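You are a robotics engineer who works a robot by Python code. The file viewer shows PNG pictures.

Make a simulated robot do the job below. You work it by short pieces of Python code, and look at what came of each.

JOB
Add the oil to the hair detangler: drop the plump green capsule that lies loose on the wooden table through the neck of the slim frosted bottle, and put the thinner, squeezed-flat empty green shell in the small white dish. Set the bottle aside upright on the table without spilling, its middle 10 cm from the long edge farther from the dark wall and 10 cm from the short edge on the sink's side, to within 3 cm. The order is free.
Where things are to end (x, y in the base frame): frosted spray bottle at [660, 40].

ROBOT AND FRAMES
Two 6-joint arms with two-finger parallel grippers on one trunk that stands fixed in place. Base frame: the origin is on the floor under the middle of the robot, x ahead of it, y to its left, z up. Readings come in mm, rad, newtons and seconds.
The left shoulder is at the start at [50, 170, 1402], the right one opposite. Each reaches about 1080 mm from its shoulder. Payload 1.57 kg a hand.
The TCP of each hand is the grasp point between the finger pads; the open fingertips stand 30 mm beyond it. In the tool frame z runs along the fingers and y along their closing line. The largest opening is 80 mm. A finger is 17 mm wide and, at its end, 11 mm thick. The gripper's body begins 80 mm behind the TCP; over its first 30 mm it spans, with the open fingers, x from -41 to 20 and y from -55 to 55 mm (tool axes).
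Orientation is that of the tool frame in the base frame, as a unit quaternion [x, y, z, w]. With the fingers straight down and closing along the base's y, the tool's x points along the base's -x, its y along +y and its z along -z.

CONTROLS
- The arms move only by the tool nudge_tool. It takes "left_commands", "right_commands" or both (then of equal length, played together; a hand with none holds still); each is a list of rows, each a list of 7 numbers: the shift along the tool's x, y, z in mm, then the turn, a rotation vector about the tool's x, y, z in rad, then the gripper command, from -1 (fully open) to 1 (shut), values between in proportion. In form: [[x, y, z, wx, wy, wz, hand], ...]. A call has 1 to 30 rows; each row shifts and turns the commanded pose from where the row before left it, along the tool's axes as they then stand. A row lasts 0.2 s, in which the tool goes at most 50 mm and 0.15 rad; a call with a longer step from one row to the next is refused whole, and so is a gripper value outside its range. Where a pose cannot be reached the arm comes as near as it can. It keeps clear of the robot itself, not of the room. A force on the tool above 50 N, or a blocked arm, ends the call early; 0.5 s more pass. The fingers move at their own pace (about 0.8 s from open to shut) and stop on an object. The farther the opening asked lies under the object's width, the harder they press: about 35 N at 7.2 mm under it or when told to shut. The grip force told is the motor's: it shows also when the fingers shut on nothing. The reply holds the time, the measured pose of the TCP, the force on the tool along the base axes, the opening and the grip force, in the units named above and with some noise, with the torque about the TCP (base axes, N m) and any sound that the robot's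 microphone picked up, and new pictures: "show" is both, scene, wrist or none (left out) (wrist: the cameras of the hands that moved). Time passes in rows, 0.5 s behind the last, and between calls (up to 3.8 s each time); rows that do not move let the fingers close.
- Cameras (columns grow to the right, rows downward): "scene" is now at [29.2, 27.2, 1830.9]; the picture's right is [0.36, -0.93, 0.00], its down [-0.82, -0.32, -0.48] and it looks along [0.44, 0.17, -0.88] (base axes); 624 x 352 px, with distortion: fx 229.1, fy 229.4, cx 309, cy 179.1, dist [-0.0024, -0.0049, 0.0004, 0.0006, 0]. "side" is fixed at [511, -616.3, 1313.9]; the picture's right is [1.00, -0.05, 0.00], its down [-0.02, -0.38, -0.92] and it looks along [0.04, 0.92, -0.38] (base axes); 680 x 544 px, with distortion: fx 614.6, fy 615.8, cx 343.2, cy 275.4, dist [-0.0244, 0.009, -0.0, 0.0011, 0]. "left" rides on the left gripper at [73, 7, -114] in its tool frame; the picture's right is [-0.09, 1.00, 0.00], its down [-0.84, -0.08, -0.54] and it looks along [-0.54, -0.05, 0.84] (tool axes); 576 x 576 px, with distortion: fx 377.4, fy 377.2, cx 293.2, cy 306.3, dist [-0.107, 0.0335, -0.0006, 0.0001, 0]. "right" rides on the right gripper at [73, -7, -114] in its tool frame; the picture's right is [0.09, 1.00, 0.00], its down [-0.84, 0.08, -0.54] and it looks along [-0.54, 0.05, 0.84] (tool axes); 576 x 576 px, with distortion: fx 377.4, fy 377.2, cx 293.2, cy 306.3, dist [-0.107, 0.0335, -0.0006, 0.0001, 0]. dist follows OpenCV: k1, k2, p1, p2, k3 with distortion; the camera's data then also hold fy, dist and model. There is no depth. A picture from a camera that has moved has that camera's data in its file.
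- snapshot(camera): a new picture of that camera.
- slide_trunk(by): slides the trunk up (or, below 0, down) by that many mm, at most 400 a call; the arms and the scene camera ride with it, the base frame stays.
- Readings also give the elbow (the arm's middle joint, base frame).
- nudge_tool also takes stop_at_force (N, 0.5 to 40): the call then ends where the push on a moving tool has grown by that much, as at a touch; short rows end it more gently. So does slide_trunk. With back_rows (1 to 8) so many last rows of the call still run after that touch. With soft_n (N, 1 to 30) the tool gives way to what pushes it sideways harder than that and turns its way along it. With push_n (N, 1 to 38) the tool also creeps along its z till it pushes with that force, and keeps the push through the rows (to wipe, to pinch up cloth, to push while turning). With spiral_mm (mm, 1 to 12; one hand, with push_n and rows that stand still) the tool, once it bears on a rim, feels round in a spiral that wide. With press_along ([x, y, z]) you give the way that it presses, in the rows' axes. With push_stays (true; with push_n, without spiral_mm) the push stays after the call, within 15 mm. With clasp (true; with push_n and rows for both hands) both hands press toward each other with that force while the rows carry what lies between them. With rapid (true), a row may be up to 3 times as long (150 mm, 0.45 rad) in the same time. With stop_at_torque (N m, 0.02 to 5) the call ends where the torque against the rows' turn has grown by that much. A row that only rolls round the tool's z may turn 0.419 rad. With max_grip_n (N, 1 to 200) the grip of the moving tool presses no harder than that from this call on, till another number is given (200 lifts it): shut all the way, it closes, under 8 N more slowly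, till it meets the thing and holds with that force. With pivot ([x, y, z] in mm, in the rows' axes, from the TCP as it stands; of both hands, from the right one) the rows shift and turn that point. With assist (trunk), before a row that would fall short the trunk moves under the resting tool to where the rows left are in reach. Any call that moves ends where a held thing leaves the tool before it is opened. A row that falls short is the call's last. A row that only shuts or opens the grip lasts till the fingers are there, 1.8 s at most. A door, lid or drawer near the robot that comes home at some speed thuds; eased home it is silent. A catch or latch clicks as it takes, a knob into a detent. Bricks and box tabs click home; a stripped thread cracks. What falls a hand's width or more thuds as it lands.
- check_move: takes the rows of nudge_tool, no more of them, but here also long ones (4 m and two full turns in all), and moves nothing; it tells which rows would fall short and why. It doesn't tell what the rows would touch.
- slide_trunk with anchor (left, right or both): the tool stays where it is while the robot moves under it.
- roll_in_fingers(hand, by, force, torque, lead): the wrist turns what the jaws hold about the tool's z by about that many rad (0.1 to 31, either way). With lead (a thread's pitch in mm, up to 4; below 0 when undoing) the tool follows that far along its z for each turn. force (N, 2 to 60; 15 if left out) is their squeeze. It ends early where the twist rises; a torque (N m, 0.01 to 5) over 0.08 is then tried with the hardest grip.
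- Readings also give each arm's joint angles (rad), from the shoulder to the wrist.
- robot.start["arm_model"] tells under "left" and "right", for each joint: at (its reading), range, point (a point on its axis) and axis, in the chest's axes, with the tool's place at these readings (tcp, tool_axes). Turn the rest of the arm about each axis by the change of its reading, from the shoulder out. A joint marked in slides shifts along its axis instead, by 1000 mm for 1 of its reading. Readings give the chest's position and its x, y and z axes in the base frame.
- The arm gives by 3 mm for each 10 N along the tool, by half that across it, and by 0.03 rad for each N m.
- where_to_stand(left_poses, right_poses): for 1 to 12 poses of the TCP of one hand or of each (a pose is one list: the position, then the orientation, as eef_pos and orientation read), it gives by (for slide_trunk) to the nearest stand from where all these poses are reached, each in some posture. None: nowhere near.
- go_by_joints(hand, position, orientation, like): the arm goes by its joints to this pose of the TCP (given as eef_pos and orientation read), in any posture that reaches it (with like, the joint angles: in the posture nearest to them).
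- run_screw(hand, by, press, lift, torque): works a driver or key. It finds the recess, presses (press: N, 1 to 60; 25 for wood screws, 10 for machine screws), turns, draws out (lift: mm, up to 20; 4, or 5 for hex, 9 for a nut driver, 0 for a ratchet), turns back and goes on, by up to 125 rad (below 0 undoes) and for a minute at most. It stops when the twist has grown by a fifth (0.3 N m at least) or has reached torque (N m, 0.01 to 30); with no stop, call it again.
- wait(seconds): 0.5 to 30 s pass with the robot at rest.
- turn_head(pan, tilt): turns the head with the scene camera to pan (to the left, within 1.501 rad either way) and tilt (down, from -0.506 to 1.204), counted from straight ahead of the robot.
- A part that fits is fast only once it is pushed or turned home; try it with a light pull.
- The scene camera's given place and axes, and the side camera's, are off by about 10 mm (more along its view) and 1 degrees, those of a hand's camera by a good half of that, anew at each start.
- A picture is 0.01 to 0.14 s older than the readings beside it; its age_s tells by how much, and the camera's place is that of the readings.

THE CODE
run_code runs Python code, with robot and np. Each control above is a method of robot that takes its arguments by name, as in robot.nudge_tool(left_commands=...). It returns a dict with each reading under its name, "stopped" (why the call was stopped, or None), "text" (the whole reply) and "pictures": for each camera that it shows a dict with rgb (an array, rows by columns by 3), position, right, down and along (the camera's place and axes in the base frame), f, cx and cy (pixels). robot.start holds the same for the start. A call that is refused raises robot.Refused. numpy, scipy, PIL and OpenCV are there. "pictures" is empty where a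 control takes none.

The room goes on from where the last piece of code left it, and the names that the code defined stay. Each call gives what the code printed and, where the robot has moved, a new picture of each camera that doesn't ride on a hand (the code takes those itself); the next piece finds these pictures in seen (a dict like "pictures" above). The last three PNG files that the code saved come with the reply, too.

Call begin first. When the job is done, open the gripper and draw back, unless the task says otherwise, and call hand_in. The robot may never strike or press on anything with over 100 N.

Request:
begin()

```text
The code runs in /workdir/runs/start0.
time_s: 0.0
left_eef_pos: [406.1, 460.8, 1181.7]
left_orientation: [0.0, 1.0, 0.0, -0.001]
left_wrist_force: [0.4, 0.6, 0.2]
left_torque: [0.02, 0.02, -0.01]
left_finger_gap: 80.1
left_grip_force: 0.0
left_joint angles: [0.688, 0.0, 0.03, 0.03, 0.0, -1.571, -0.688]
left_elbow: [329.0, 394.8, 1402.9]
right_eef_pos: [655.7, 2.6, 1180.9]
right_orientation: [0.0, 1.0, 0.0, -0.001]
right_wrist_force: [-0.6, -0.5, 0.7]
right_torque: [-0.01, 0.0, 0.02]
right_finger_gap: 80.0
right_grip_force: 0.1
right_joint angles: [-0.278, 0.0, 0.099, 0.129, 0.0, -1.571, 0.278]
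right_elbow: [557.2, -25.4, 1404.0]
trunk travel left (down, up): [-907.0, 63.0]
chest position: [1.8, 1.5, 1400.9]
chest axes: [[1.0, 0.0, -0.001], [0.0, 1.0, -0.0007], [0.001, 0.0007, 1.0]]
head pan, tilt: [0.368, 1.073]
at 0 s; pictures: scene, side
```

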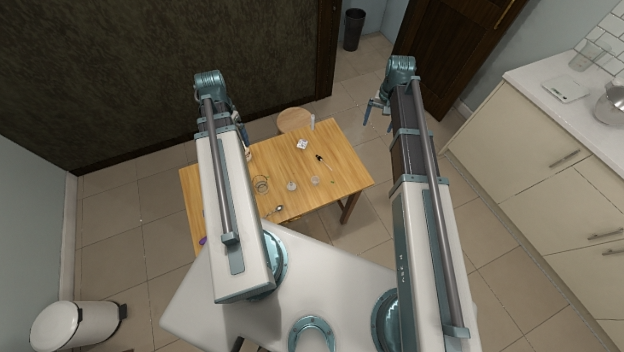

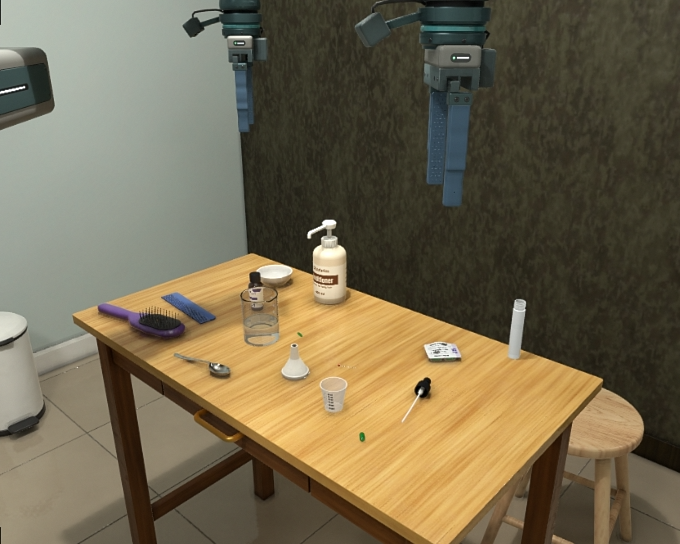

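```python
import numpy as np, cv2, json
from PIL import Image
print(robot.start.keys())
for k,v in robot.start.items():
    if k!='pictures' and k!='text': print(k,v)
for k,p in robot.start['pictures'].items():
    print(k,{a:(b if a!='rgb' else b.shape) for a,b in p.items()})
r=robot.snapshot(camera='right'); print(r.keys()); 
R=r['pictures']['right']; print({a:(b if a!='rgb' else b.shape) for a,b in R.items()})
L=robot.snapshot(camera='left')['pictures']['left']
Image.fromarray(R['rgb']).save('r.png');Image.fromarray(L['rgb']).save('l.png')
S=robot.start['pictures']['side']
Image.fromarray(S['rgb'][200:544,40:640]).resize((1800,1032),Image.LANCZOS).save('s.png')
```

```text
dict_keys(['stopped', 'text', 'time_s', 'left_eef_pos', 'left_orientation', 'left_wrist_force', 'left_torque', 'left_finger_gap', 'left_grip_force', 'left_joint angles', 'left_elbow', 'right_eef_pos', 'right_orientation', 'right_wrist_force', 'right_torque', 'right_finger_gap', 'right_grip_force', 'right_joint angles', 'right_elbow', 'trunk travel left (down, up)', 'chest position', 'chest axes', 'head pan, tilt', 'pictures', 'arm_model'])
stopped None
time_s 0.0
left_eef_pos [406.1, 460.8, 1181.7]
left_orientation [0.0, 1.0, 0.0, -0.001]
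left_wrist_force [0.4, 0.6, 0.2]
left_torque [0.02, 0.02, -0.01]
left_finger_gap 80.1
left_grip_force 0.0
left_joint angles [0.688, 0.0, 0.03, 0.03, 0.0, -1.571, -0.688]
left_elbow [329.0, 394.8, 1402.9]
right_eef_pos [655.7, 2.6, 1180.9]
right_orientation [0.0, 1.0, 0.0, -0.001]
right_wrist_force [-0.6, -0.5, 0.7]
right_torque [-0.01, 0.0, 0.02]
right_finger_gap 80.0
right_grip_force 0.1
right_joint angles [-0.278, 0.0, 0.099, 0.129, 0.0, -1.571, 0.278]
right_elbow [557.2, -25.4, 1404.0]
trunk travel left (down, up) [-907.0, 63.0]
chest position [1.8, 1.5, 1400.9]
chest axes [[1.0, 0.0, -0.001], [0.0, 1.0, -0.0007], [0.001, 0.0007, 1.0]]
head pan, tilt [0.368, 1.073]
arm_model {'left': {'at': [0.68696, 0.00017, 0.02897, 0.02897, 0.0, -1.5708, -0.68696], 'range': [[-1.8675, 1.8675], [0.0, 0.0], [0.0, 0.24435], [0.0, 0.24435], [-2.86234, 2.86234], [-2.00713, 2.00713], [-3.00197, 3.00197]], 'point': [[48.7, 169.1, -109.1], [48.6, 169.0, 0.9], [287.4, 365.0, 1.3], [325.3, 396.0, 1.3], [325.3, 396.0, 1.3], [402.6, 459.5, 1.5], [402.7, 459.5, -63.5]], 'axis': [[-0.001, -0.0007, 1.0], [0.0, 0.0, 0.0], [0.7732, 0.6342, 0.0012], [0.7732, 0.6342, 0.0012], [-0.7732, -0.6342, -0.0012], [0.6342, -0.7732, 0.0001], [-0.001, -0.0007, 1.0]], 'slides': [False, False, True, True, False, False, False], 'tcp': [402.9, 459.6, -218.5], 'tool_axes': [[-1.0, 0.0, -0.001], [0.0, 1.0, 0.0007], [0.001, 0.0007, -1.0]]}, 'right': {'at': [-0.27803, 0.00017, 0.09931, 0.13003, 0.0, -1.5708, 0.27803], 'range': [[-1.8675, 1.8675], [0.0, 0.0], [0.0, 0.24435], [0.0, 0.24435], [-2.86234, 2.86234], [-2.00713, 2.00713], [-3.00197, 3.00197]], 'point': [[48.7, -170.9, -109.3], [48.6, -171.0, 0.7], [413.4, -66.8, 1.1], [557.6, -25.7, 1.3], [557.6, -25.7, 1.3], [653.7, 1.8, 1.4], [653.8, 1.8, -63.6]], 'axis': [[0.001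, 0.0007, -1.0], [0.0, 0.0, 0.0], [0.9616, 0.2745, 0.0012], [0.9616, 0.2745, 0.0012], [0.9616, 0.2745, 0.0012], [0.2745, -0.9616, -0.0003], [0.001, 0.0006, -1.0]], 'slides': [False, False, True, True, False, False, False], 'tcp': [654.0, 1.9, -218.6], 'tool_axes': [[-1.0, 0.0, -0.001], [0.0, 1.0, 0.0006], [0.001, 0.0006, -1.0]]}}
scene {'position': array([  29.2,   27.2, 1830.9]), 'right': array([ 3.603e-01, -9.328e-01,  3.000e-04]), 'down': array([-0.8206, -0.3171, -0.4755]), 'along': array([ 0.4436,  0.1711, -0.8797]), 'f': 229.1, 'cx': 309.0, 'cy': 179.1, 'fy': 229.4, 'dist': array([-0.0024, -0.0049,  0.0004,  0.0006,  0.    ]), 'model': 'radial', 'age_s': 0.115, 'rgb': (352, 624, 3)}
right {'position': array([ 584.2,   -4.4, 1294.6]), 'right': array([-9.170e-02,  9.958e-01, -6.000e-04]), 'down': array([0.8378, 0.0774, 0.5405]), 'along': array([ 0.5383,  0.049 , -0.8414]), 'f': 377.4, 'cx': 293.2, 'cy': 306.3, 'fy': 377.2, 'dist': array([-1.07e-01,  3.35e-02, -6.00e-04,  1.00e-04,  0.00e+00]), 'model': 'radial', 'age_s': 0.109, 'rgb': (576, 576, 3)}
left {'position': array([ 332.4,  468.8, 1294.9]), 'right': array([9.300e-02, 9.957e-01, 2.000e-04]), 'down': array([ 0.8372, -0.0782,  0.5413]), 'along': array([ 0.539 , -0.0502, -0.8408]), 'f': 377.4, 'cx': 293.2, 'cy': 306.3, 'fy': 377.2, 'dist': array([-1.07e-01,  3.35e-02, -6.00e-04,  1.00e-04,  0.00e+00]), 'model': 'radial', 'age_s': 0.088, 'rgb': (576, 576, 3)}
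side {'position': array([ 511. , -616.3, 1313.9]), 'right': array([ 0.9989, -0.0468,  0.    ]), 'down': array([-0.0178, -0.3801, -0.9248]), 'along': array([ 0.0432,  0.9238, -0.3805]), 'f': 614.6, 'cx': 343.2, 'cy': 275.4, 'fy': 615.8, 'dist': array([-0.0244,  0.009 , -0.    ,  0.0011,  0.    ]), 'model': 'radial', 'age_s': 0.084, 'rgb': (544, 680, 3)}
dict_keys(['stopped', 'text', 'taken', 'pictures'])
{'position': array([ 584.2,   -4.4, 1294.6]), 'right': array([-9.170e-02,  9.958e-01, -6.000e-04]), 'down': array([0.8378, 0.0774, 0.5405]), 'along': array([ 0.5383,  0.049 , -0.8414]), 'f': 377.4, 'cx': 293.2, 'cy': 306.3, 'fy': 377.2, 'dist': array([-1.07e-01,  3.35e-02, -6.00e-04,  1.00e-04,  0.00e+00]), 'model': 'radial', 'age_s': 0.109, 'rgb': (576, 576, 3)}
at 0 s; pictures: r.png, l.png, s.png
```

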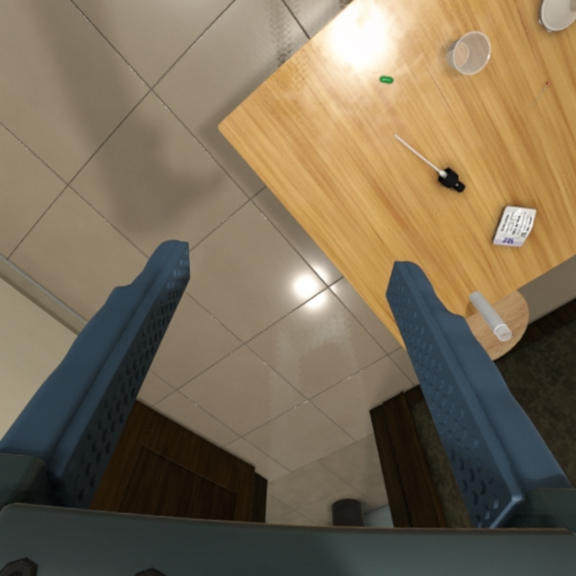

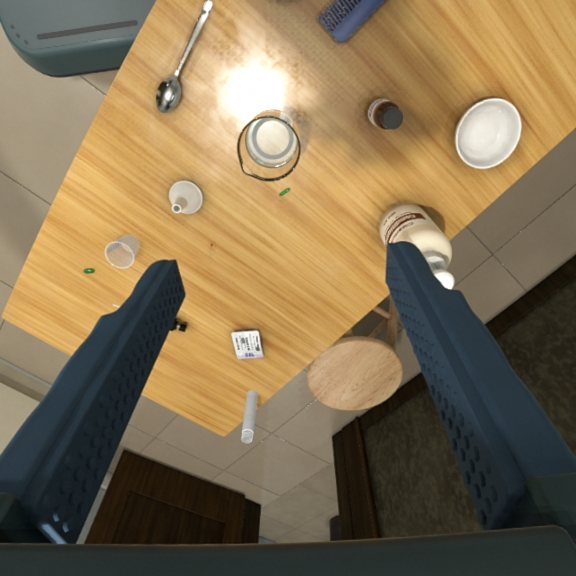

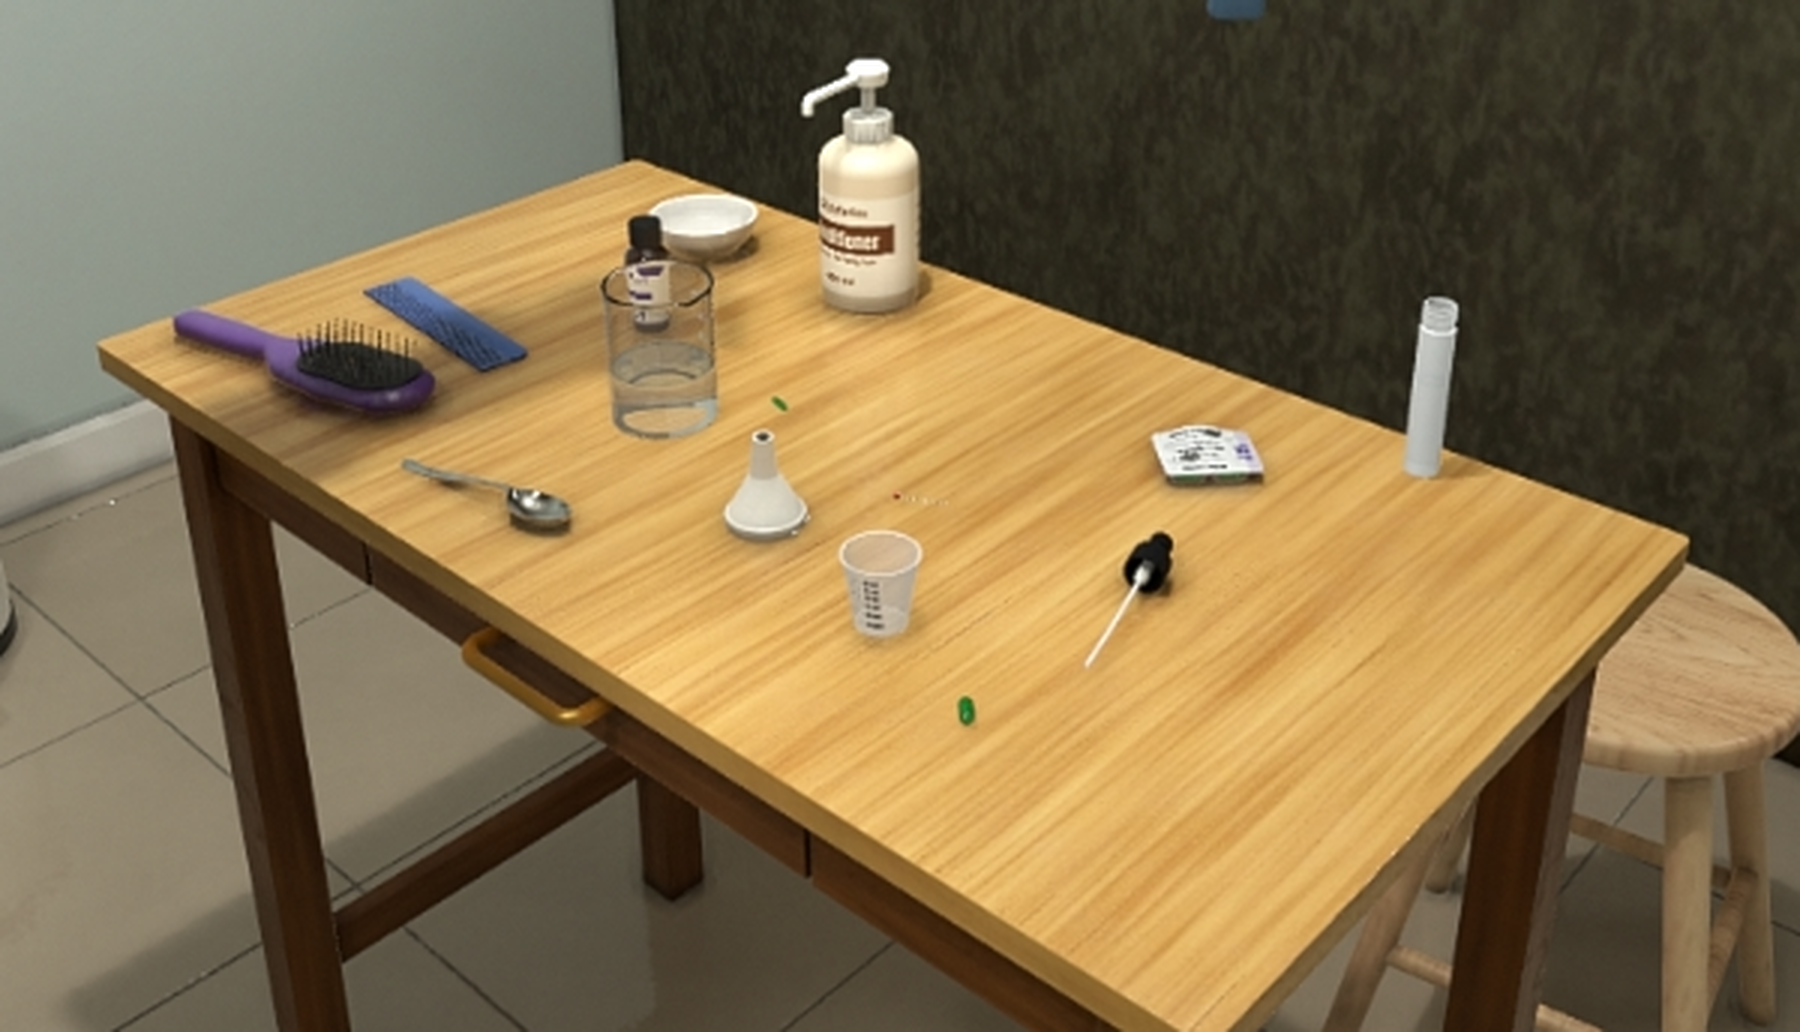

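```python
from scipy.spatial.transform import Rotation as Rot
def Kmat(p): return np.array([[p['f'],0,p['cx']],[0,p.get('fy',p['f']),p['cy']],[0,0,1.]])
def ray(p,uv):
    u=cv2.undistortPointsIter(np.array([[uv]],float),Kmat(p),np.array(p['dist'],float),None,None,(3,50,1e-9))[0,0]
    d=u[0]*np.array(p['right'])+u[1]*np.array(p['down'])+np.array(p['along'])
    return np.array(p['position'],float),d/np.linalg.norm(d)
def onz(p,uv,z):
    o,d=ray(p,uv); return o+d*(z-o[2])/d[2]
def tri(*obs):
    A=np.zeros((3,3));b=np.zeros(3);rs=[]
    for p,uv in obs:
        o,d=ray(p,uv);M=np.eye(3)-np.outer(d,d);A+=M;b+=M@o;rs.append((o,M))
    x=np.linalg.solve(A,b)
    return x.round(1),[round(float(np.linalg.norm(M@(x-o))),1) for o,M in rs]
def proj(p,X):
    X=np.atleast_2d(np.array(X,float))-np.array(p['position'])
    Rm=np.array([p['right'],p['down'],p['along']])
    c=X@Rm.T
    uv,_=cv2.projectPoints(c,np.zeros(3),np.zeros(3),Kmat(p),np.array(p['dist'],float))
    return uv[:,0,:]
C=robot.start['pictures']['scene']
print('capsule',tri((R,(386.5,79)),(L,(89,270.5)),(S,(362,437))))
print('shell',tri((L,(284.5,192)),(S,(300,334.5))))
print('bottle top',tri((R,(504,333)),(L,(247,438)),(S,(520,302))))
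print('bottle base',tri((R,(477,299)),(L,(252,396)),(S,(514.5,356))))
print('dish',tri((L,(488,132)),(S,(275,271))))
print('corner',tri((R,(218,126)),(L,(2,316)),(C,(375,182))))
print('corner2',tri((S,(602.5,379)),(L,(225,436)),(C,(333,117))))
print('pin',tri((R,(547,83)),(L,(212,245)),(S,(339,365.5))))
for uv in [(73,315),(252,253),(602.5,379)]: print(onz(S,uv,750))
```

```text
capsule (array([575.1, 111.8, 761.4]), [3.8, 0.9, 3.0])
shell (array([479.5, 441.9, 757.2]), [2.8, 2.8])
bottle top (array([869.8, 334.3, 868.1]), [6.5, 3.8, 7.7])
bottle base (array([872.9, 334.9, 763.7]), [7.0, 3.2, 9.7])
dish (array([416.3, 713.8, 780.7]), [1.9, 1.9])
corner (array([656.5, -94.1, 768. ]), [3.7, 12.4, 14.7])
corner2 (array([1002.1,  253.5,  765.6]), [13.8, 5.4, 18.7])
pin (array([552.5, 322.3, 756.5]), [4.2, 0.9, 5.1])
[ -0.96472618 561.86188632 750.        ]
[341.03806539 919.48061849 750.        ]
[997.47787882 266.11439747 750.        ]
at 0 s; pictures: none, as the robot has not moved
```

```python
for uv in [(502,73),(624,180)]: print('counter',onz(C,uv,900).round())
for uv in [(160,325),(205,245),(265,220),(390,270)]: print('chest top',onz(C,uv,1292).round())
for uv in [(52,80),(50,112),(0,130),(0,48),(40,50)]:
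    o,d=ray(S,uv); print(uv,(o+d*(150-o[0])/d[0]).round(),(o+d*(100-o[0])/d[0]).round())
print(robot.check_move(left_commands=[[0,0,20,0,0,0,-1]])['text'])
print(robot.check_move(left_commands=[[0,0,100,0,0,0,-1]])['text'])
print(robot.check_move(left_commands=[[0,0,100,0,0,0,-1]],right_commands=[[0,0,100,0,0,0,-1]])['text'])
Image.fromarray(C['rgb']).resize((1872,1056),Image.LANCZOS).save('c.png')
```

```text
counter [1629. -639.  900.]
counter [ 1030. -1178.   900.]
chest top [-115.  291. 1292.]
chest top [  52.  294. 1292.]
chest top [ 157.  191. 1292.]
chest top [ 153. -116. 1292.]
(52, 80) [ 150.  283. 1243.] [ 100.  408. 1233.]
(50, 112) [ 150.  258. 1203.] [ 100.  379. 1187.]
(0, 130) [ 150.  112. 1202.] [ 100.  213. 1186.]
(0, 48) [ 150.  150. 1289.] [ 100.  256. 1286.]
(40, 50) [ 150.  260. 1283.] [ 100.  381. 1278.]
left hand would fall short: row 1 (row 1: the arm can't take that pose from this posture; short by 20.0 mm and 0.0 rad; no clear posture reaches the last pose from here; with assist the robot looks for a place from which the rows are in reach)
left hand would fall short: row 1 (row 1: the arm can't take that pose from this posture; short by 100.0 mm and 0.0 rad; the last pose is in reach with the trunk moved by -100.0 mm; with assist the robot looks for a place from which the rows are in reach)
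left hand would fall short: row 1 (row 1: the arm can't take that pose from this posture; short by 100.0 mm and 0.0 rad; the last pose is in reach with the trunk moved by -100.0 mm; with assist the robot looks for a place from which the rows are in reach)
right hand would fall short: row 1 (row 1: the arm can't take that pose from this posture; short by 100.0 mm and 0.0 rad; the last pose is in reach with the trunk moved by -100.0 mm; with assist the robot looks for a place from which the rows are in reach)
at 0 s; pictures: scene, side, c.png
```

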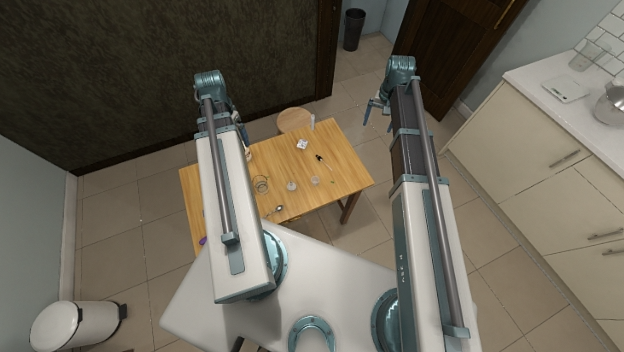

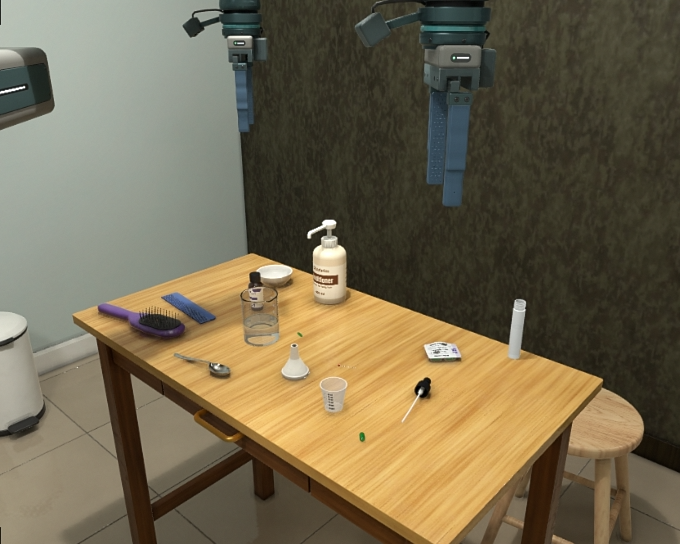

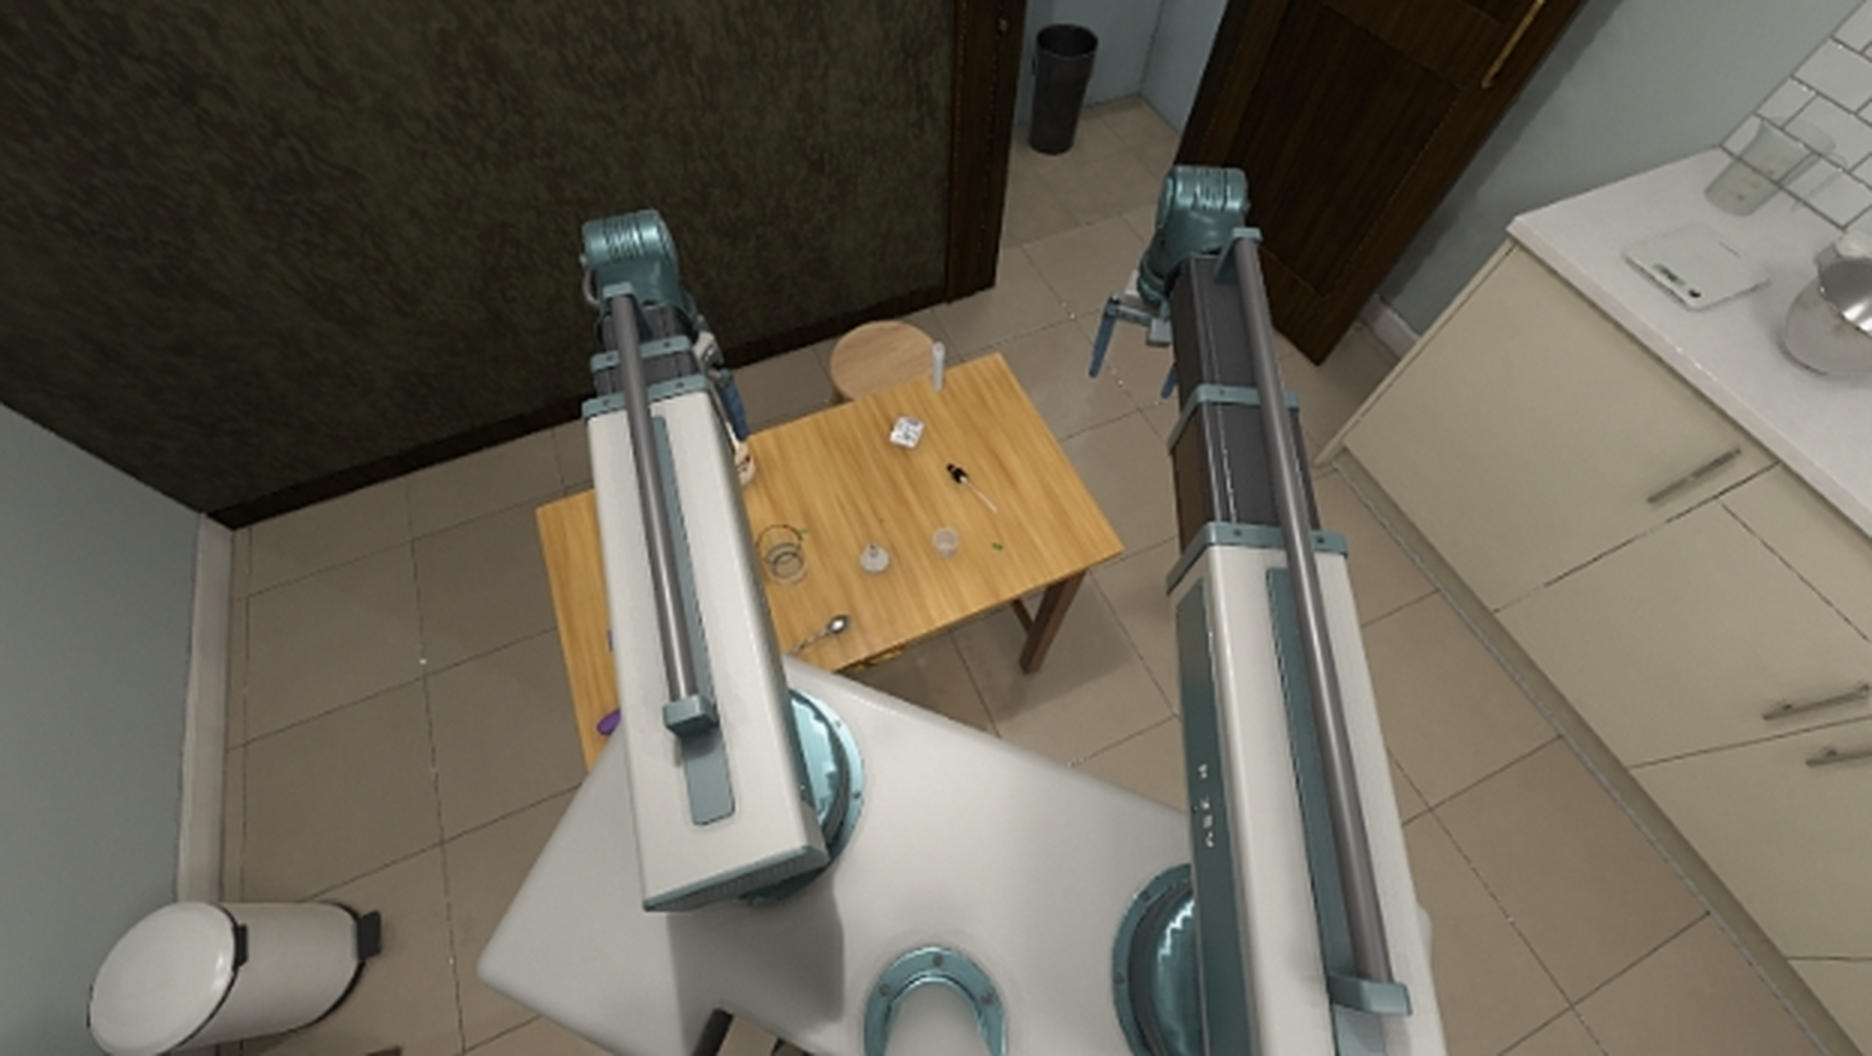

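```python
from scipy.spatial.transform import Slerp
st=dict(robot.start)
grip={'left':-1.,'right':-1.}
def upd(r):
    for k,v in r.items():
        if k not in('pictures','text'): st[k]=v
    return r
def pose(h): return np.array(st[h+'_eef_pos'],float),Rot.from_quat(st[h+'_orientation'])
def brief(h=None):
    for hh in ([h] if h else ['left','right']):
        print(hh,st[hh+'_eef_pos'],st[hh+'_orientation'],'F',st[hh+'_wrist_force'],'gap',st[hh+'_finger_gap'],'gf',st[hh+'_grip_force'],'q',st[hh+'_joint angles'])
    print('t',st['time_s'],'chest',st['chest position'][2],'stopped',st['stopped'])
def Rdown(yaw,tilt=0.):
    # yaw: heading (deg) of -tool x; tilt (deg): fingers swing from straight down toward that heading
    return Rot.from_euler('z',yaw,degrees=True)*Rot.from_euler('y',-tilt,degrees=True)*Rot.from_quat([0,1,0,0])
WL=220.
def plan(h,xy,Rt=None,step=30.,astep=0.1,g=None):
    p0,R0=pose(h); Rt=R0 if Rt is None else Rt
    w0=p0-WL*R0.apply([0,0,1]); w1=np.array([xy[0],xy[1],0.])-WL*Rt.apply([0,0,1]); w1[2]=w0[2]
    ang=(R0.inv()*Rt).magnitude(); 
    dist=np.linalg.norm(w1-w0)+WL*np.arccos(np.clip(R0.apply([0,0,1])@Rt.apply([0,0,1]),-1,1))
    n=int(max(1,np.ceil(dist/step),np.ceil(ang/astep)))
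    sl=Slerp([0,1],Rot.concatenate([R0,Rt])); rows=[];pp,Rp=p0,R0
    for i in range(1,n+1):
        s=i/n;Ri=sl(s);pi=w0+(w1-w0)*s+WL*Ri.apply([0,0,1])
        rows.append([*map(float,Rp.inv().apply(pi-pp)),*map(float,(Rp.inv()*Ri).as_rotvec()),grip[h] if g is None else g]);pp,Rp=pi,Ri
    return rows
def run(h,rows,**kw):
    for i in range(0,len(rows),30):
        r=upd(robot.nudge_tool(**{h+'_commands':rows[i:i+30]},**kw))
        if r['stopped']: print('STOP',r['text']);break
    return r
def move(h,xy,Rt=None,step=30.,astep=0.1,check=True,**kw):
    rows=plan(h,xy,Rt,step,astep)
    if check and len(rows)<=30:
        t=robot.check_move(**{h+'_commands':rows})['text']
        if 'fall short' in t: print('CHECK',t); return None
    return run(h,rows,**kw)
def trunk(by,**kw):
    r=upd(robot.slide_trunk(by=float(by),**kw))
    if r['stopped']: print('STOP',r['text'])
    return r
def toz(h,z,**kw): return trunk(z-st[h+'_eef_pos'][2],**kw)
def snap(c):
    p=robot.snapshot(camera=c)['pictures'][c]
    if c in('left','right'): p['tcp'],p['R']=pose(c)
    return p
def save(p,name,box=None,s=1):
    im=Image.fromarray(p['rgb'])
    if box is not None: im=im.crop(box)
    if s!=1: im=im.resize((int(im.width*s),int(im.height*s)),Image.BICUBIC)
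    im.save(name)
print(Rdown(0,90).apply([0,0,1]),Rdown(0,90).apply([1,0,0]))
print(robot.check_move(right_commands=plan('right',(480,-250)))['text'])
r=move('right',(480,-250)); print(r['text'])
move('left',(570,130))
trunk(-200); brief()
L1=snap('left'); save(L1,'l.png',s=1.5)
```

```text
[ 1.00000000e+00  0.00000000e+00 -2.22044605e-16] [-2.22044605e-16  0.00000000e+00 -1.00000000e+00]
every row is in reach
time_s: 3.4
left_eef_pos: [406.2, 460.3, 1182.0]
left_orientation: [0.0, 1.0, 0.0, -0.001]
left_wrist_force: [0.1, 0.8, 0.0]
left_torque: [0.01, -0.03, 0.01]
left_finger_gap: 80.1
left_grip_force: 0.1
left_joint angles: [0.686, 0.0, 0.03, 0.03, 0.0, -1.573, -0.686]
left_elbow: [329.0, 394.8, 1402.9]
right_eef_pos: [479.7, -250.9, 1182.1]
right_orientation: [0.0, 1.0, -0.001, -0.001]
right_wrist_force: [-1.2, -0.7, -0.3]
right_torque: [0.02, -0.04, 0.0]
right_finger_gap: 80.0
right_grip_force: 0.2
right_joint angles: [0.187, 0.0, 0.003, 0.033, -0.002, -1.573, -0.187]
right_elbow: [381.9, -231.1, 1401.6]
right joints allow a turn about the tool's z of: [3.142, -2.793]
trunk travel left (down, up): [-907.0, 63.0]
chest position: [0.7, 0.4, 1401.5]
chest axes: [[1.0, 0.0, -0.0008], [0.0, 1.0, -0.0003], [0.0008, 0.0003, 1.0]]
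head pan, tilt: [0.368, 1.073]
left [569.2, 130.3, 980.6] [0.0, 1.0, 0.0, -0.001] F [-0.2, 0.1, -0.5] gap 80.1 gf 0.0 q [-0.077, 0.0, 0.059, 0.059, 0.0, -1.573, 0.077]
right [479.0, -250.3, 981.6] [0.0, 1.0, 0.0, -0.001] F [-0.5, 0.4, -0.3] gap 80.0 gf 0.2 q [0.185, 0.0, 0.003, 0.031, -0.002, -1.573, -0.185]
t 9.1 chest 1201.4 stopped None
at 9 s; pictures: scene, side, l.png
```

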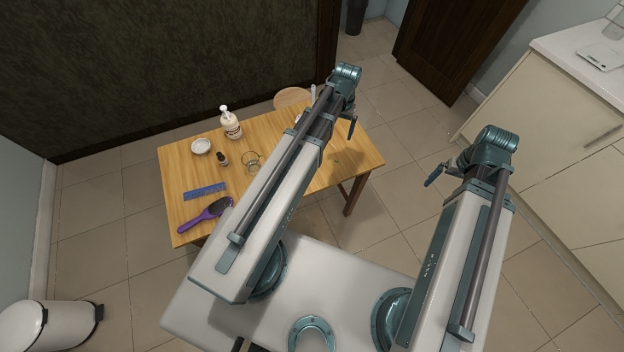

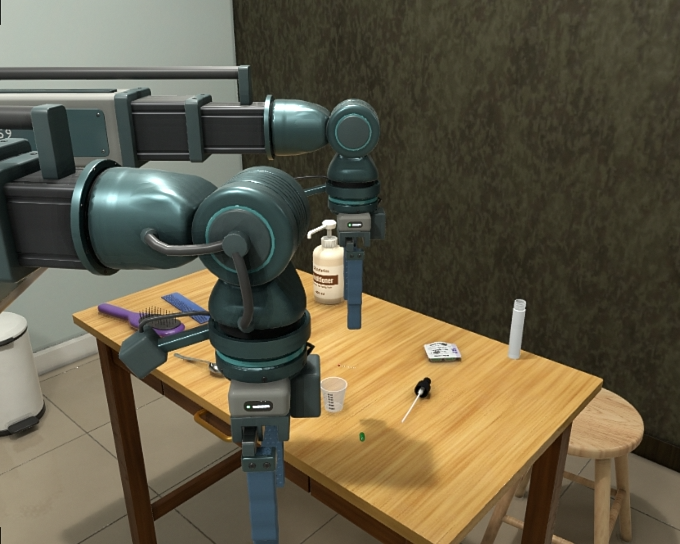

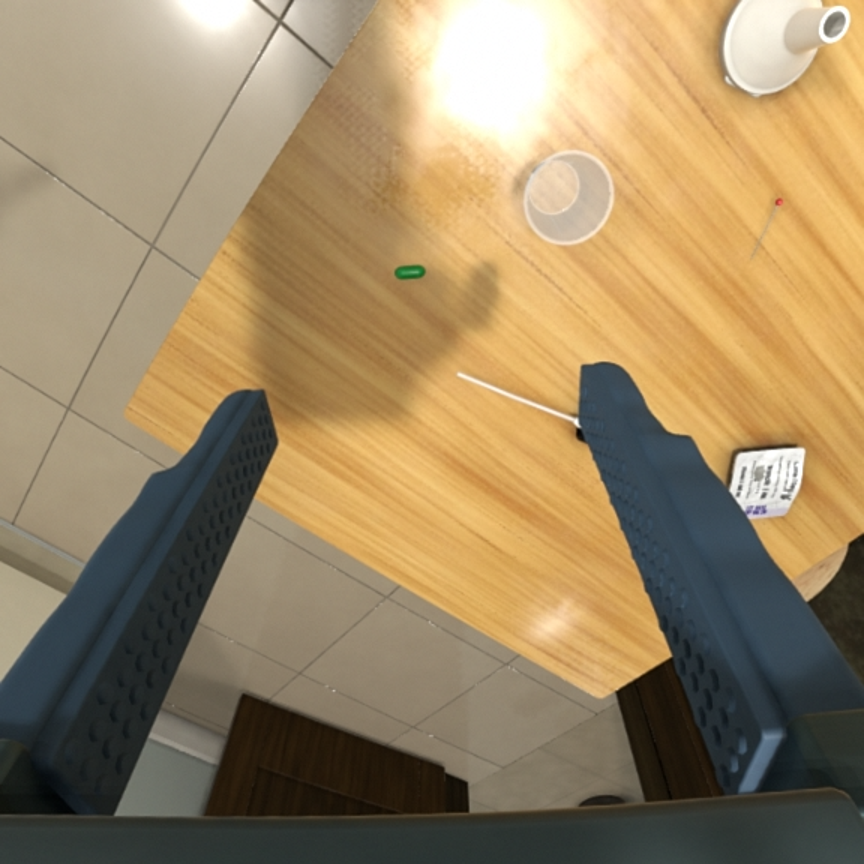

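```python
views=[L1]
def look(xy,yaw,tilt=0):
    r=move('left',xy,Rdown(yaw,tilt))
    if r is None: return
    upd(robot.wait(seconds=0.5))
    p=snap('left');views.append(p);print(len(views)-1,p['tcp'],yaw,tilt);return p
look((600,220),60); look((620,260),130); look((650,230),-60); look((650,230),-120)
look((700,260),0,25)
look((850,330),10)
look((860,300),90)
ims=[Image.fromarray(v['rgb']) for v in views]
W=Image.new('RGB',(576*4,576*2))
for i,im in enumerate(ims[:8]): W.paste(im,(576*(i%4),576*(i//4)))
W.save('m.png'); brief('left')
```

```text
1 [599.  219.5 979.5] 60 0
2 [622.  259.7 980.3] 130 0
CHECK left hand would fall short: row 10, 11, 12, 13, 14, 15, 16, 17, 18, 19, 20, 21, 22, 23, 24, 25, 26, 27, 28, 29, 30 (row 10: joint 6 at its end (1 is at the shoulder); short by 2.0 mm and 0.105 rad; another posture of the arm reaches the last pose; with assist the robot looks for a place from which the rows are in reach)
CHECK left hand would fall short: row 10, 11, 12, 13, 14, 15, 16, 17, 18, 19, 20 (row 10: joint 6 at its end (1 is at the shoulder); short by 2.0 mm and 0.087 rad; another posture of the arm reaches the last pose; with assist the robot looks for a place from which the rows are in reach)
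3 [ 697.4  260.9 1002.6] 0 25
4 [849.9 328.5 981.7] 10 0
5 [860.7 300.4 980.7] 90 0
left [860.7, 300.4, 980.7] [-0.706, 0.708, 0.002, 0.001] F [-0.5, -0.4, -0.5] gap 80.1 gf 0.1 q [0.159, 0.0, 0.209, 0.209, -0.003, -1.571, 1.407]
t 28.9 chest 1201.0 stopped None
at 29 s; pictures: scene, side
```

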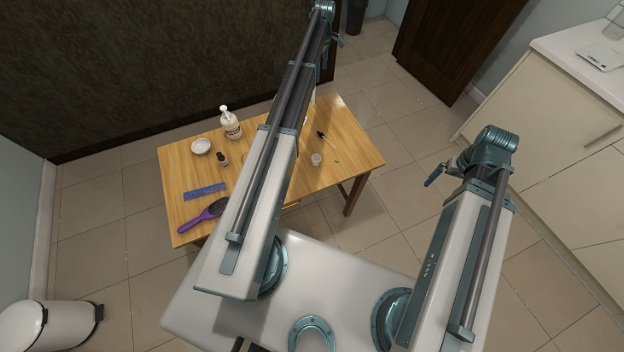

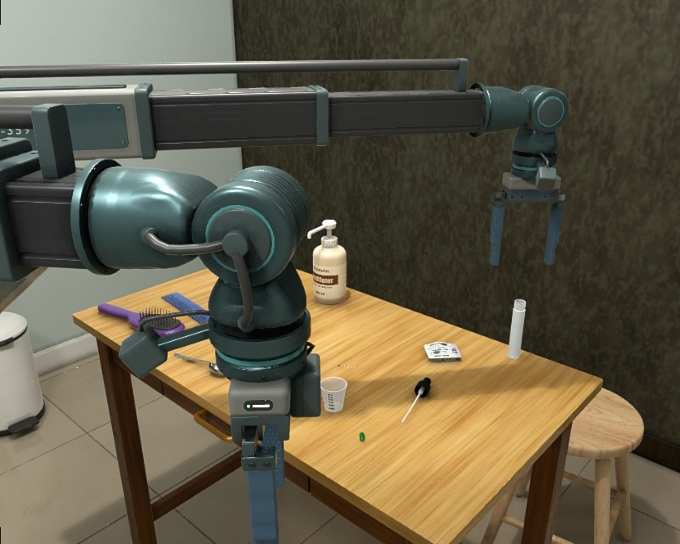

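```python
trunk(-55)
look((880,380),70)
look((890,330),0)
look((850,290),-60)
look((720,200),-90)
look((640,120),-60)
def sheet(ids,name,cols=3):
    rows=(len(ids)+cols-1)//cols
    W=Image.new('RGB',(576*cols,576*rows))
    for i,k in enumerate(ids): W.paste(Image.fromarray(views[k]['rgb']),(576*(i%cols),576*(i//cols)))
    W.save(name)
sheet(range(0,6),'m1.png'); sheet(range(6,len(views)),'m2.png'); brief('left')
```

```text
6 [880.5 381.2 924.7] 70 0
7 [891.4 329.3 924.5] 0 0
8 [849.4 290.2 925.5] -60 0
9 [720.3 198.8 926.4] -90 0
10 [639.8 122.2 925.1] -60 0
left [639.8, 122.2, 925.1] [0.501, 0.865, -0.001, 0.003] F [-0.6, 0.1, 0.3] gap 80.1 gf 0.1 q [-0.08, 0.0, 0.094, 0.094, 0.003, -1.566, -0.97]
t 42.9 chest 1146.4 stopped None
at 43 s; pictures: scene, side, m1.png, m2.png
```

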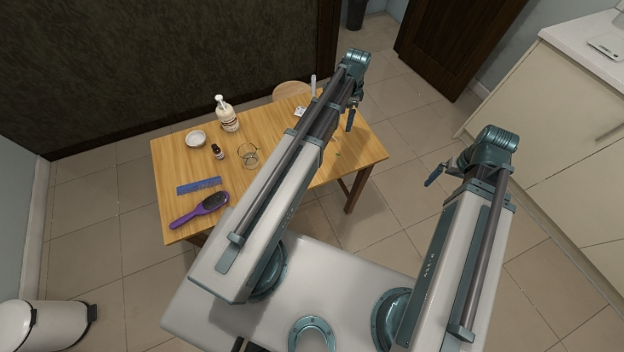

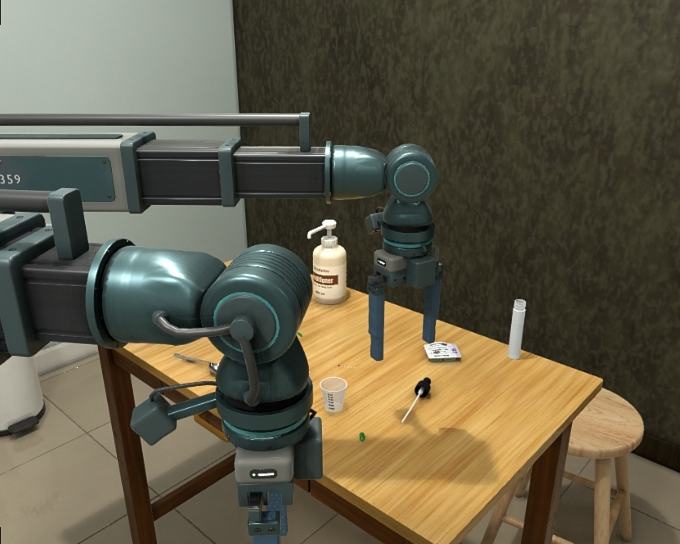

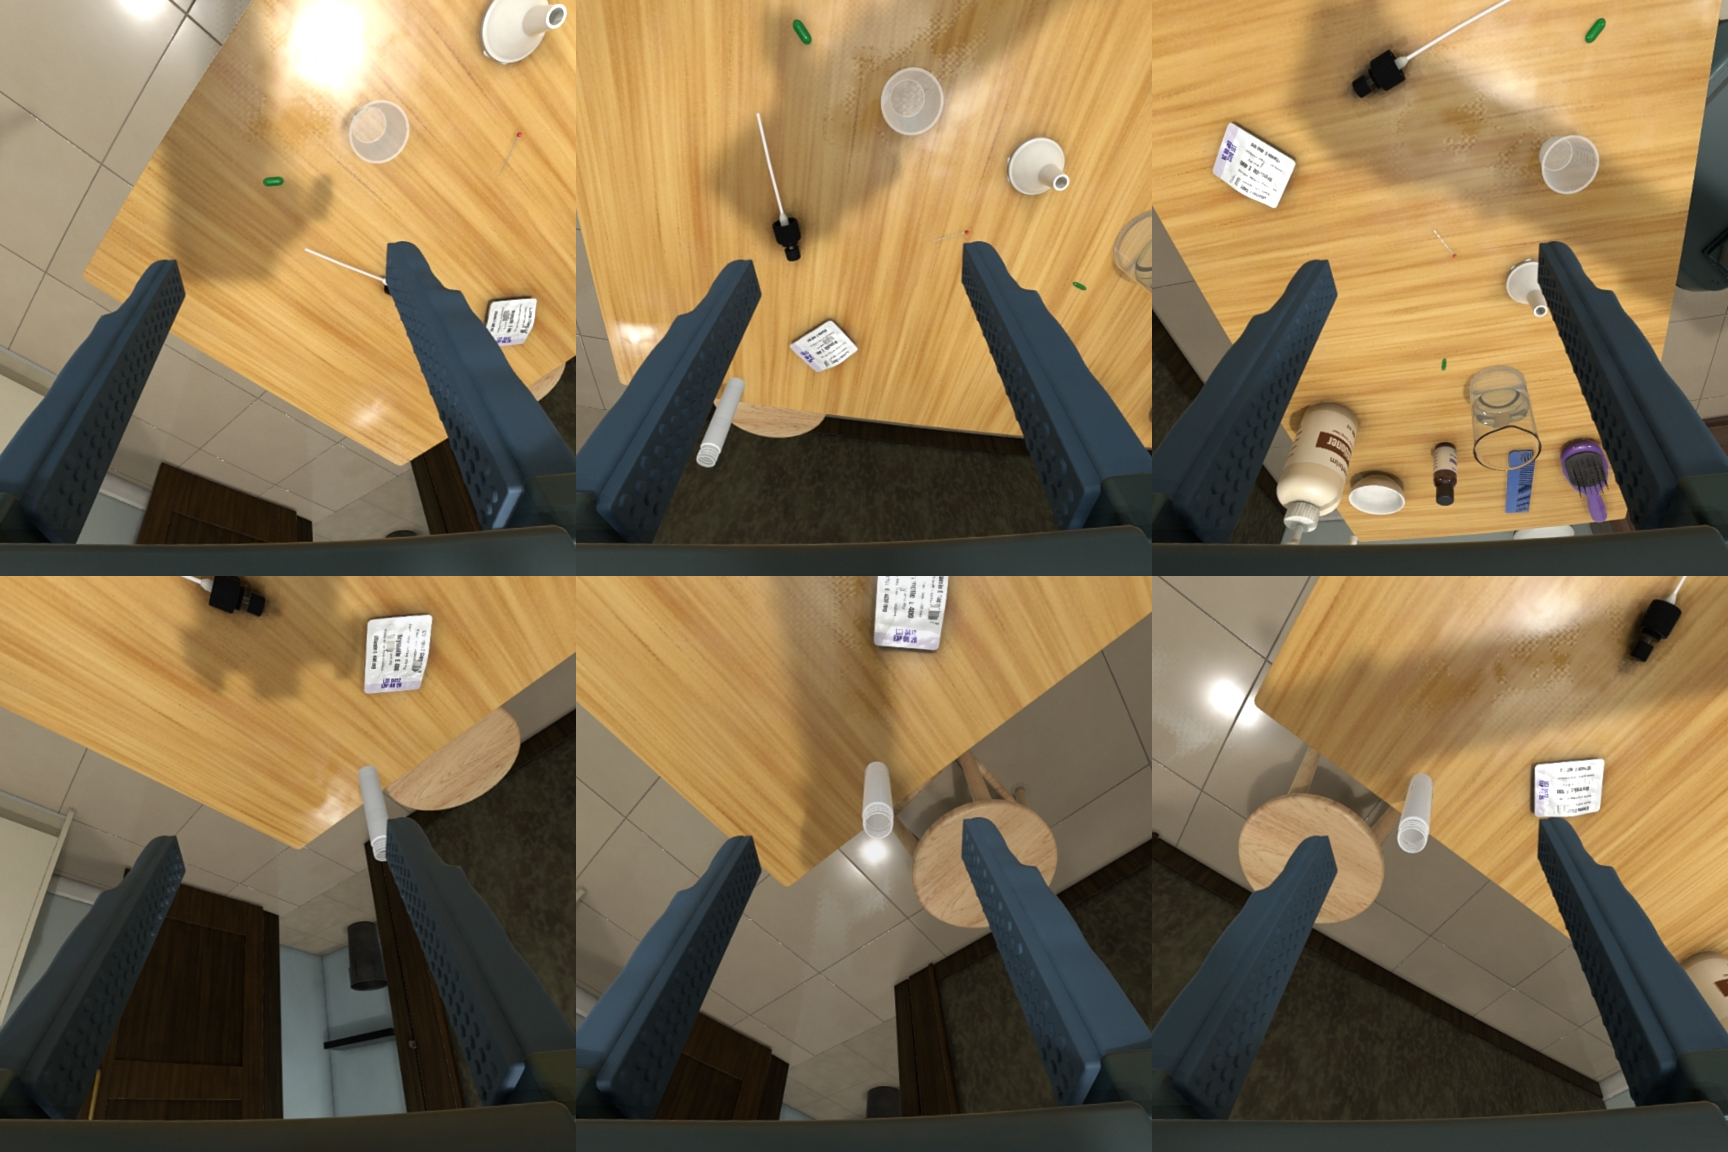

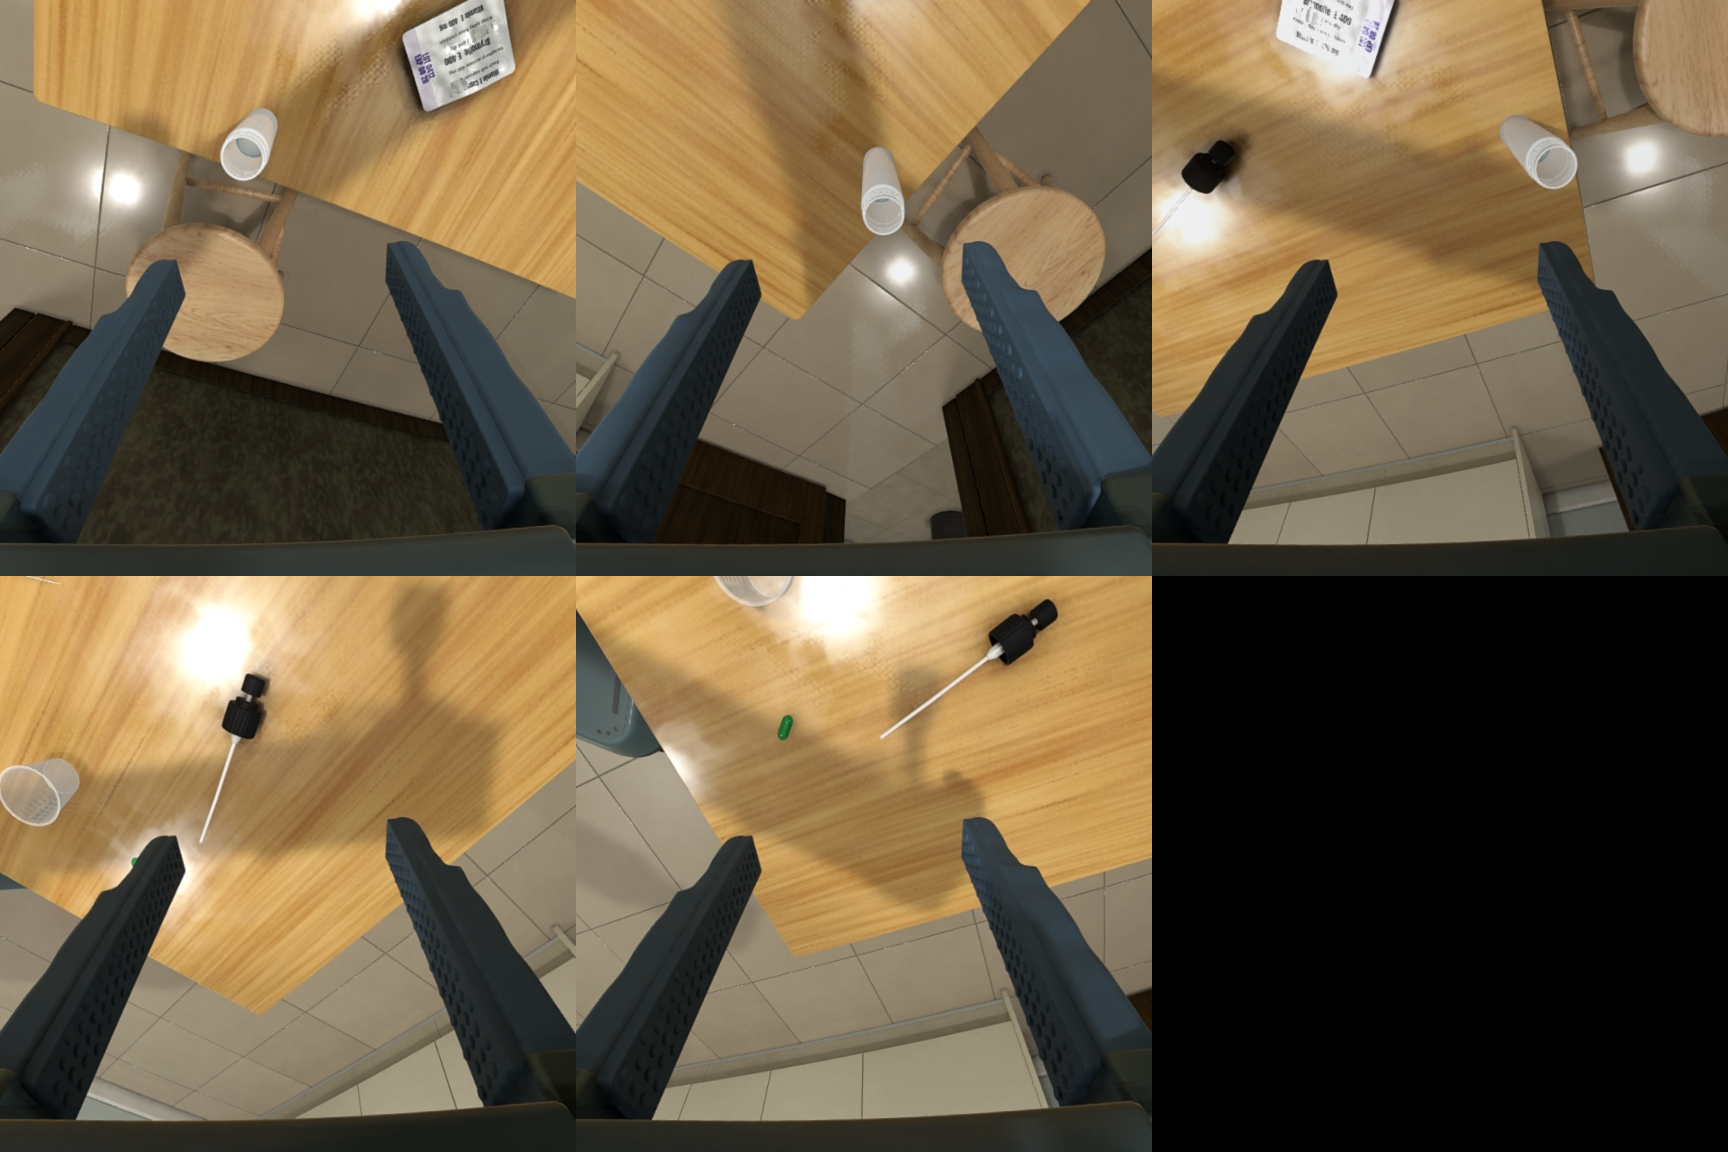

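```python
def crop(p,c,r=40,s=6,marks=()):
    x0,y0=int(c[0])-r,int(c[1])-r
    im=Image.fromarray(p['rgb']).crop((x0,y0,x0+2*r,y0+2*r)).resize((2*r*s,2*r*s),Image.BICUBIC)
    a=np.array(im)
    for t in range(-r,r+1):
        if (x0+r+t)%10==0:
            X=int((r+t+.5)*s);cv2.line(a,(X,0),(X,8),(255,0,0),1);cv2.putText(a,str(x0+r+t),(X-12,20),0,0.35,(255,0,0),1)
        if (y0+r+t)%10==0:
            Y=int((r+t+.5)*s);cv2.line(a,(0,Y),(8,Y),(255,0,0),1);cv2.putText(a,str(y0+r+t),(10,Y+4),0,0.35,(255,0,0),1)
    for m in marks:
        cv2.circle(a,(int((m[0]-x0+.5)*s),int((m[1]-y0+.5)*s)),1,(255,0,255),-1)
    return a
def tile(ims,name,cols=3):
    h=max(i.shape[0] for i in ims);w=max(i.shape[1] for i in ims);rows=(len(ims)+cols-1)//cols
    W=np.zeros((h*rows,w*cols,3),np.uint8)
    for i,a in enumerate(ims): W[h*(i//cols):h*(i//cols)+a.shape[0],w*(i%cols):w*(i%cols)+a.shape[1]]=a
    Image.fromarray(W).save(name)
tile([crop(views[i],c) for i,c in [(6,(246,155)),(7,(307,210)),(8,(400,163)),(4,(301,243)),(5,(260,258)),(1,(132,452))]],'n.png')
def green(p,minA=8):
    a=p['rgb'].astype(int);m=((a[...,1]-a[...,0]>15)&(a[...,1]-a[...,2]>25)).astype(np.uint8)
    m=cv2.morphologyEx(m,cv2.MORPH_CLOSE,np.ones((3,3),np.uint8))
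    cs,_=cv2.findContours(m,cv2.RETR_EXTERNAL,cv2.CHAIN_APPROX_NONE);out=[]
    for c in cs:
        mm=np.zeros_like(m);cv2.drawContours(mm,[c],-1,1,-1);ys,xs=np.nonzero(mm)
        if len(xs)>=minA: out.append((np.array([xs.mean(),ys.mean()]),len(xs),c[:,0,:]))
    return out
for i,v in enumerate(views): print(i,[(g[0].round(1),g[1]) for g in green(v)])
```

```text
0 [(array([272.8, 181. ]), 153)]
1 [(array([503.2, 285.7]), 46), (array([225.5,  31.6]), 247)]
2 [(array([291.5, 364.1]), 35), (array([442.7,  30.3]), 252)]
3 []
4 []
5 []
6 []
7 []
8 []
9 [(array([133.6, 285. ]), 36)]
10 [(array([208.9, 151.2]), 242)]
at 43 s; pictures: n.png
```

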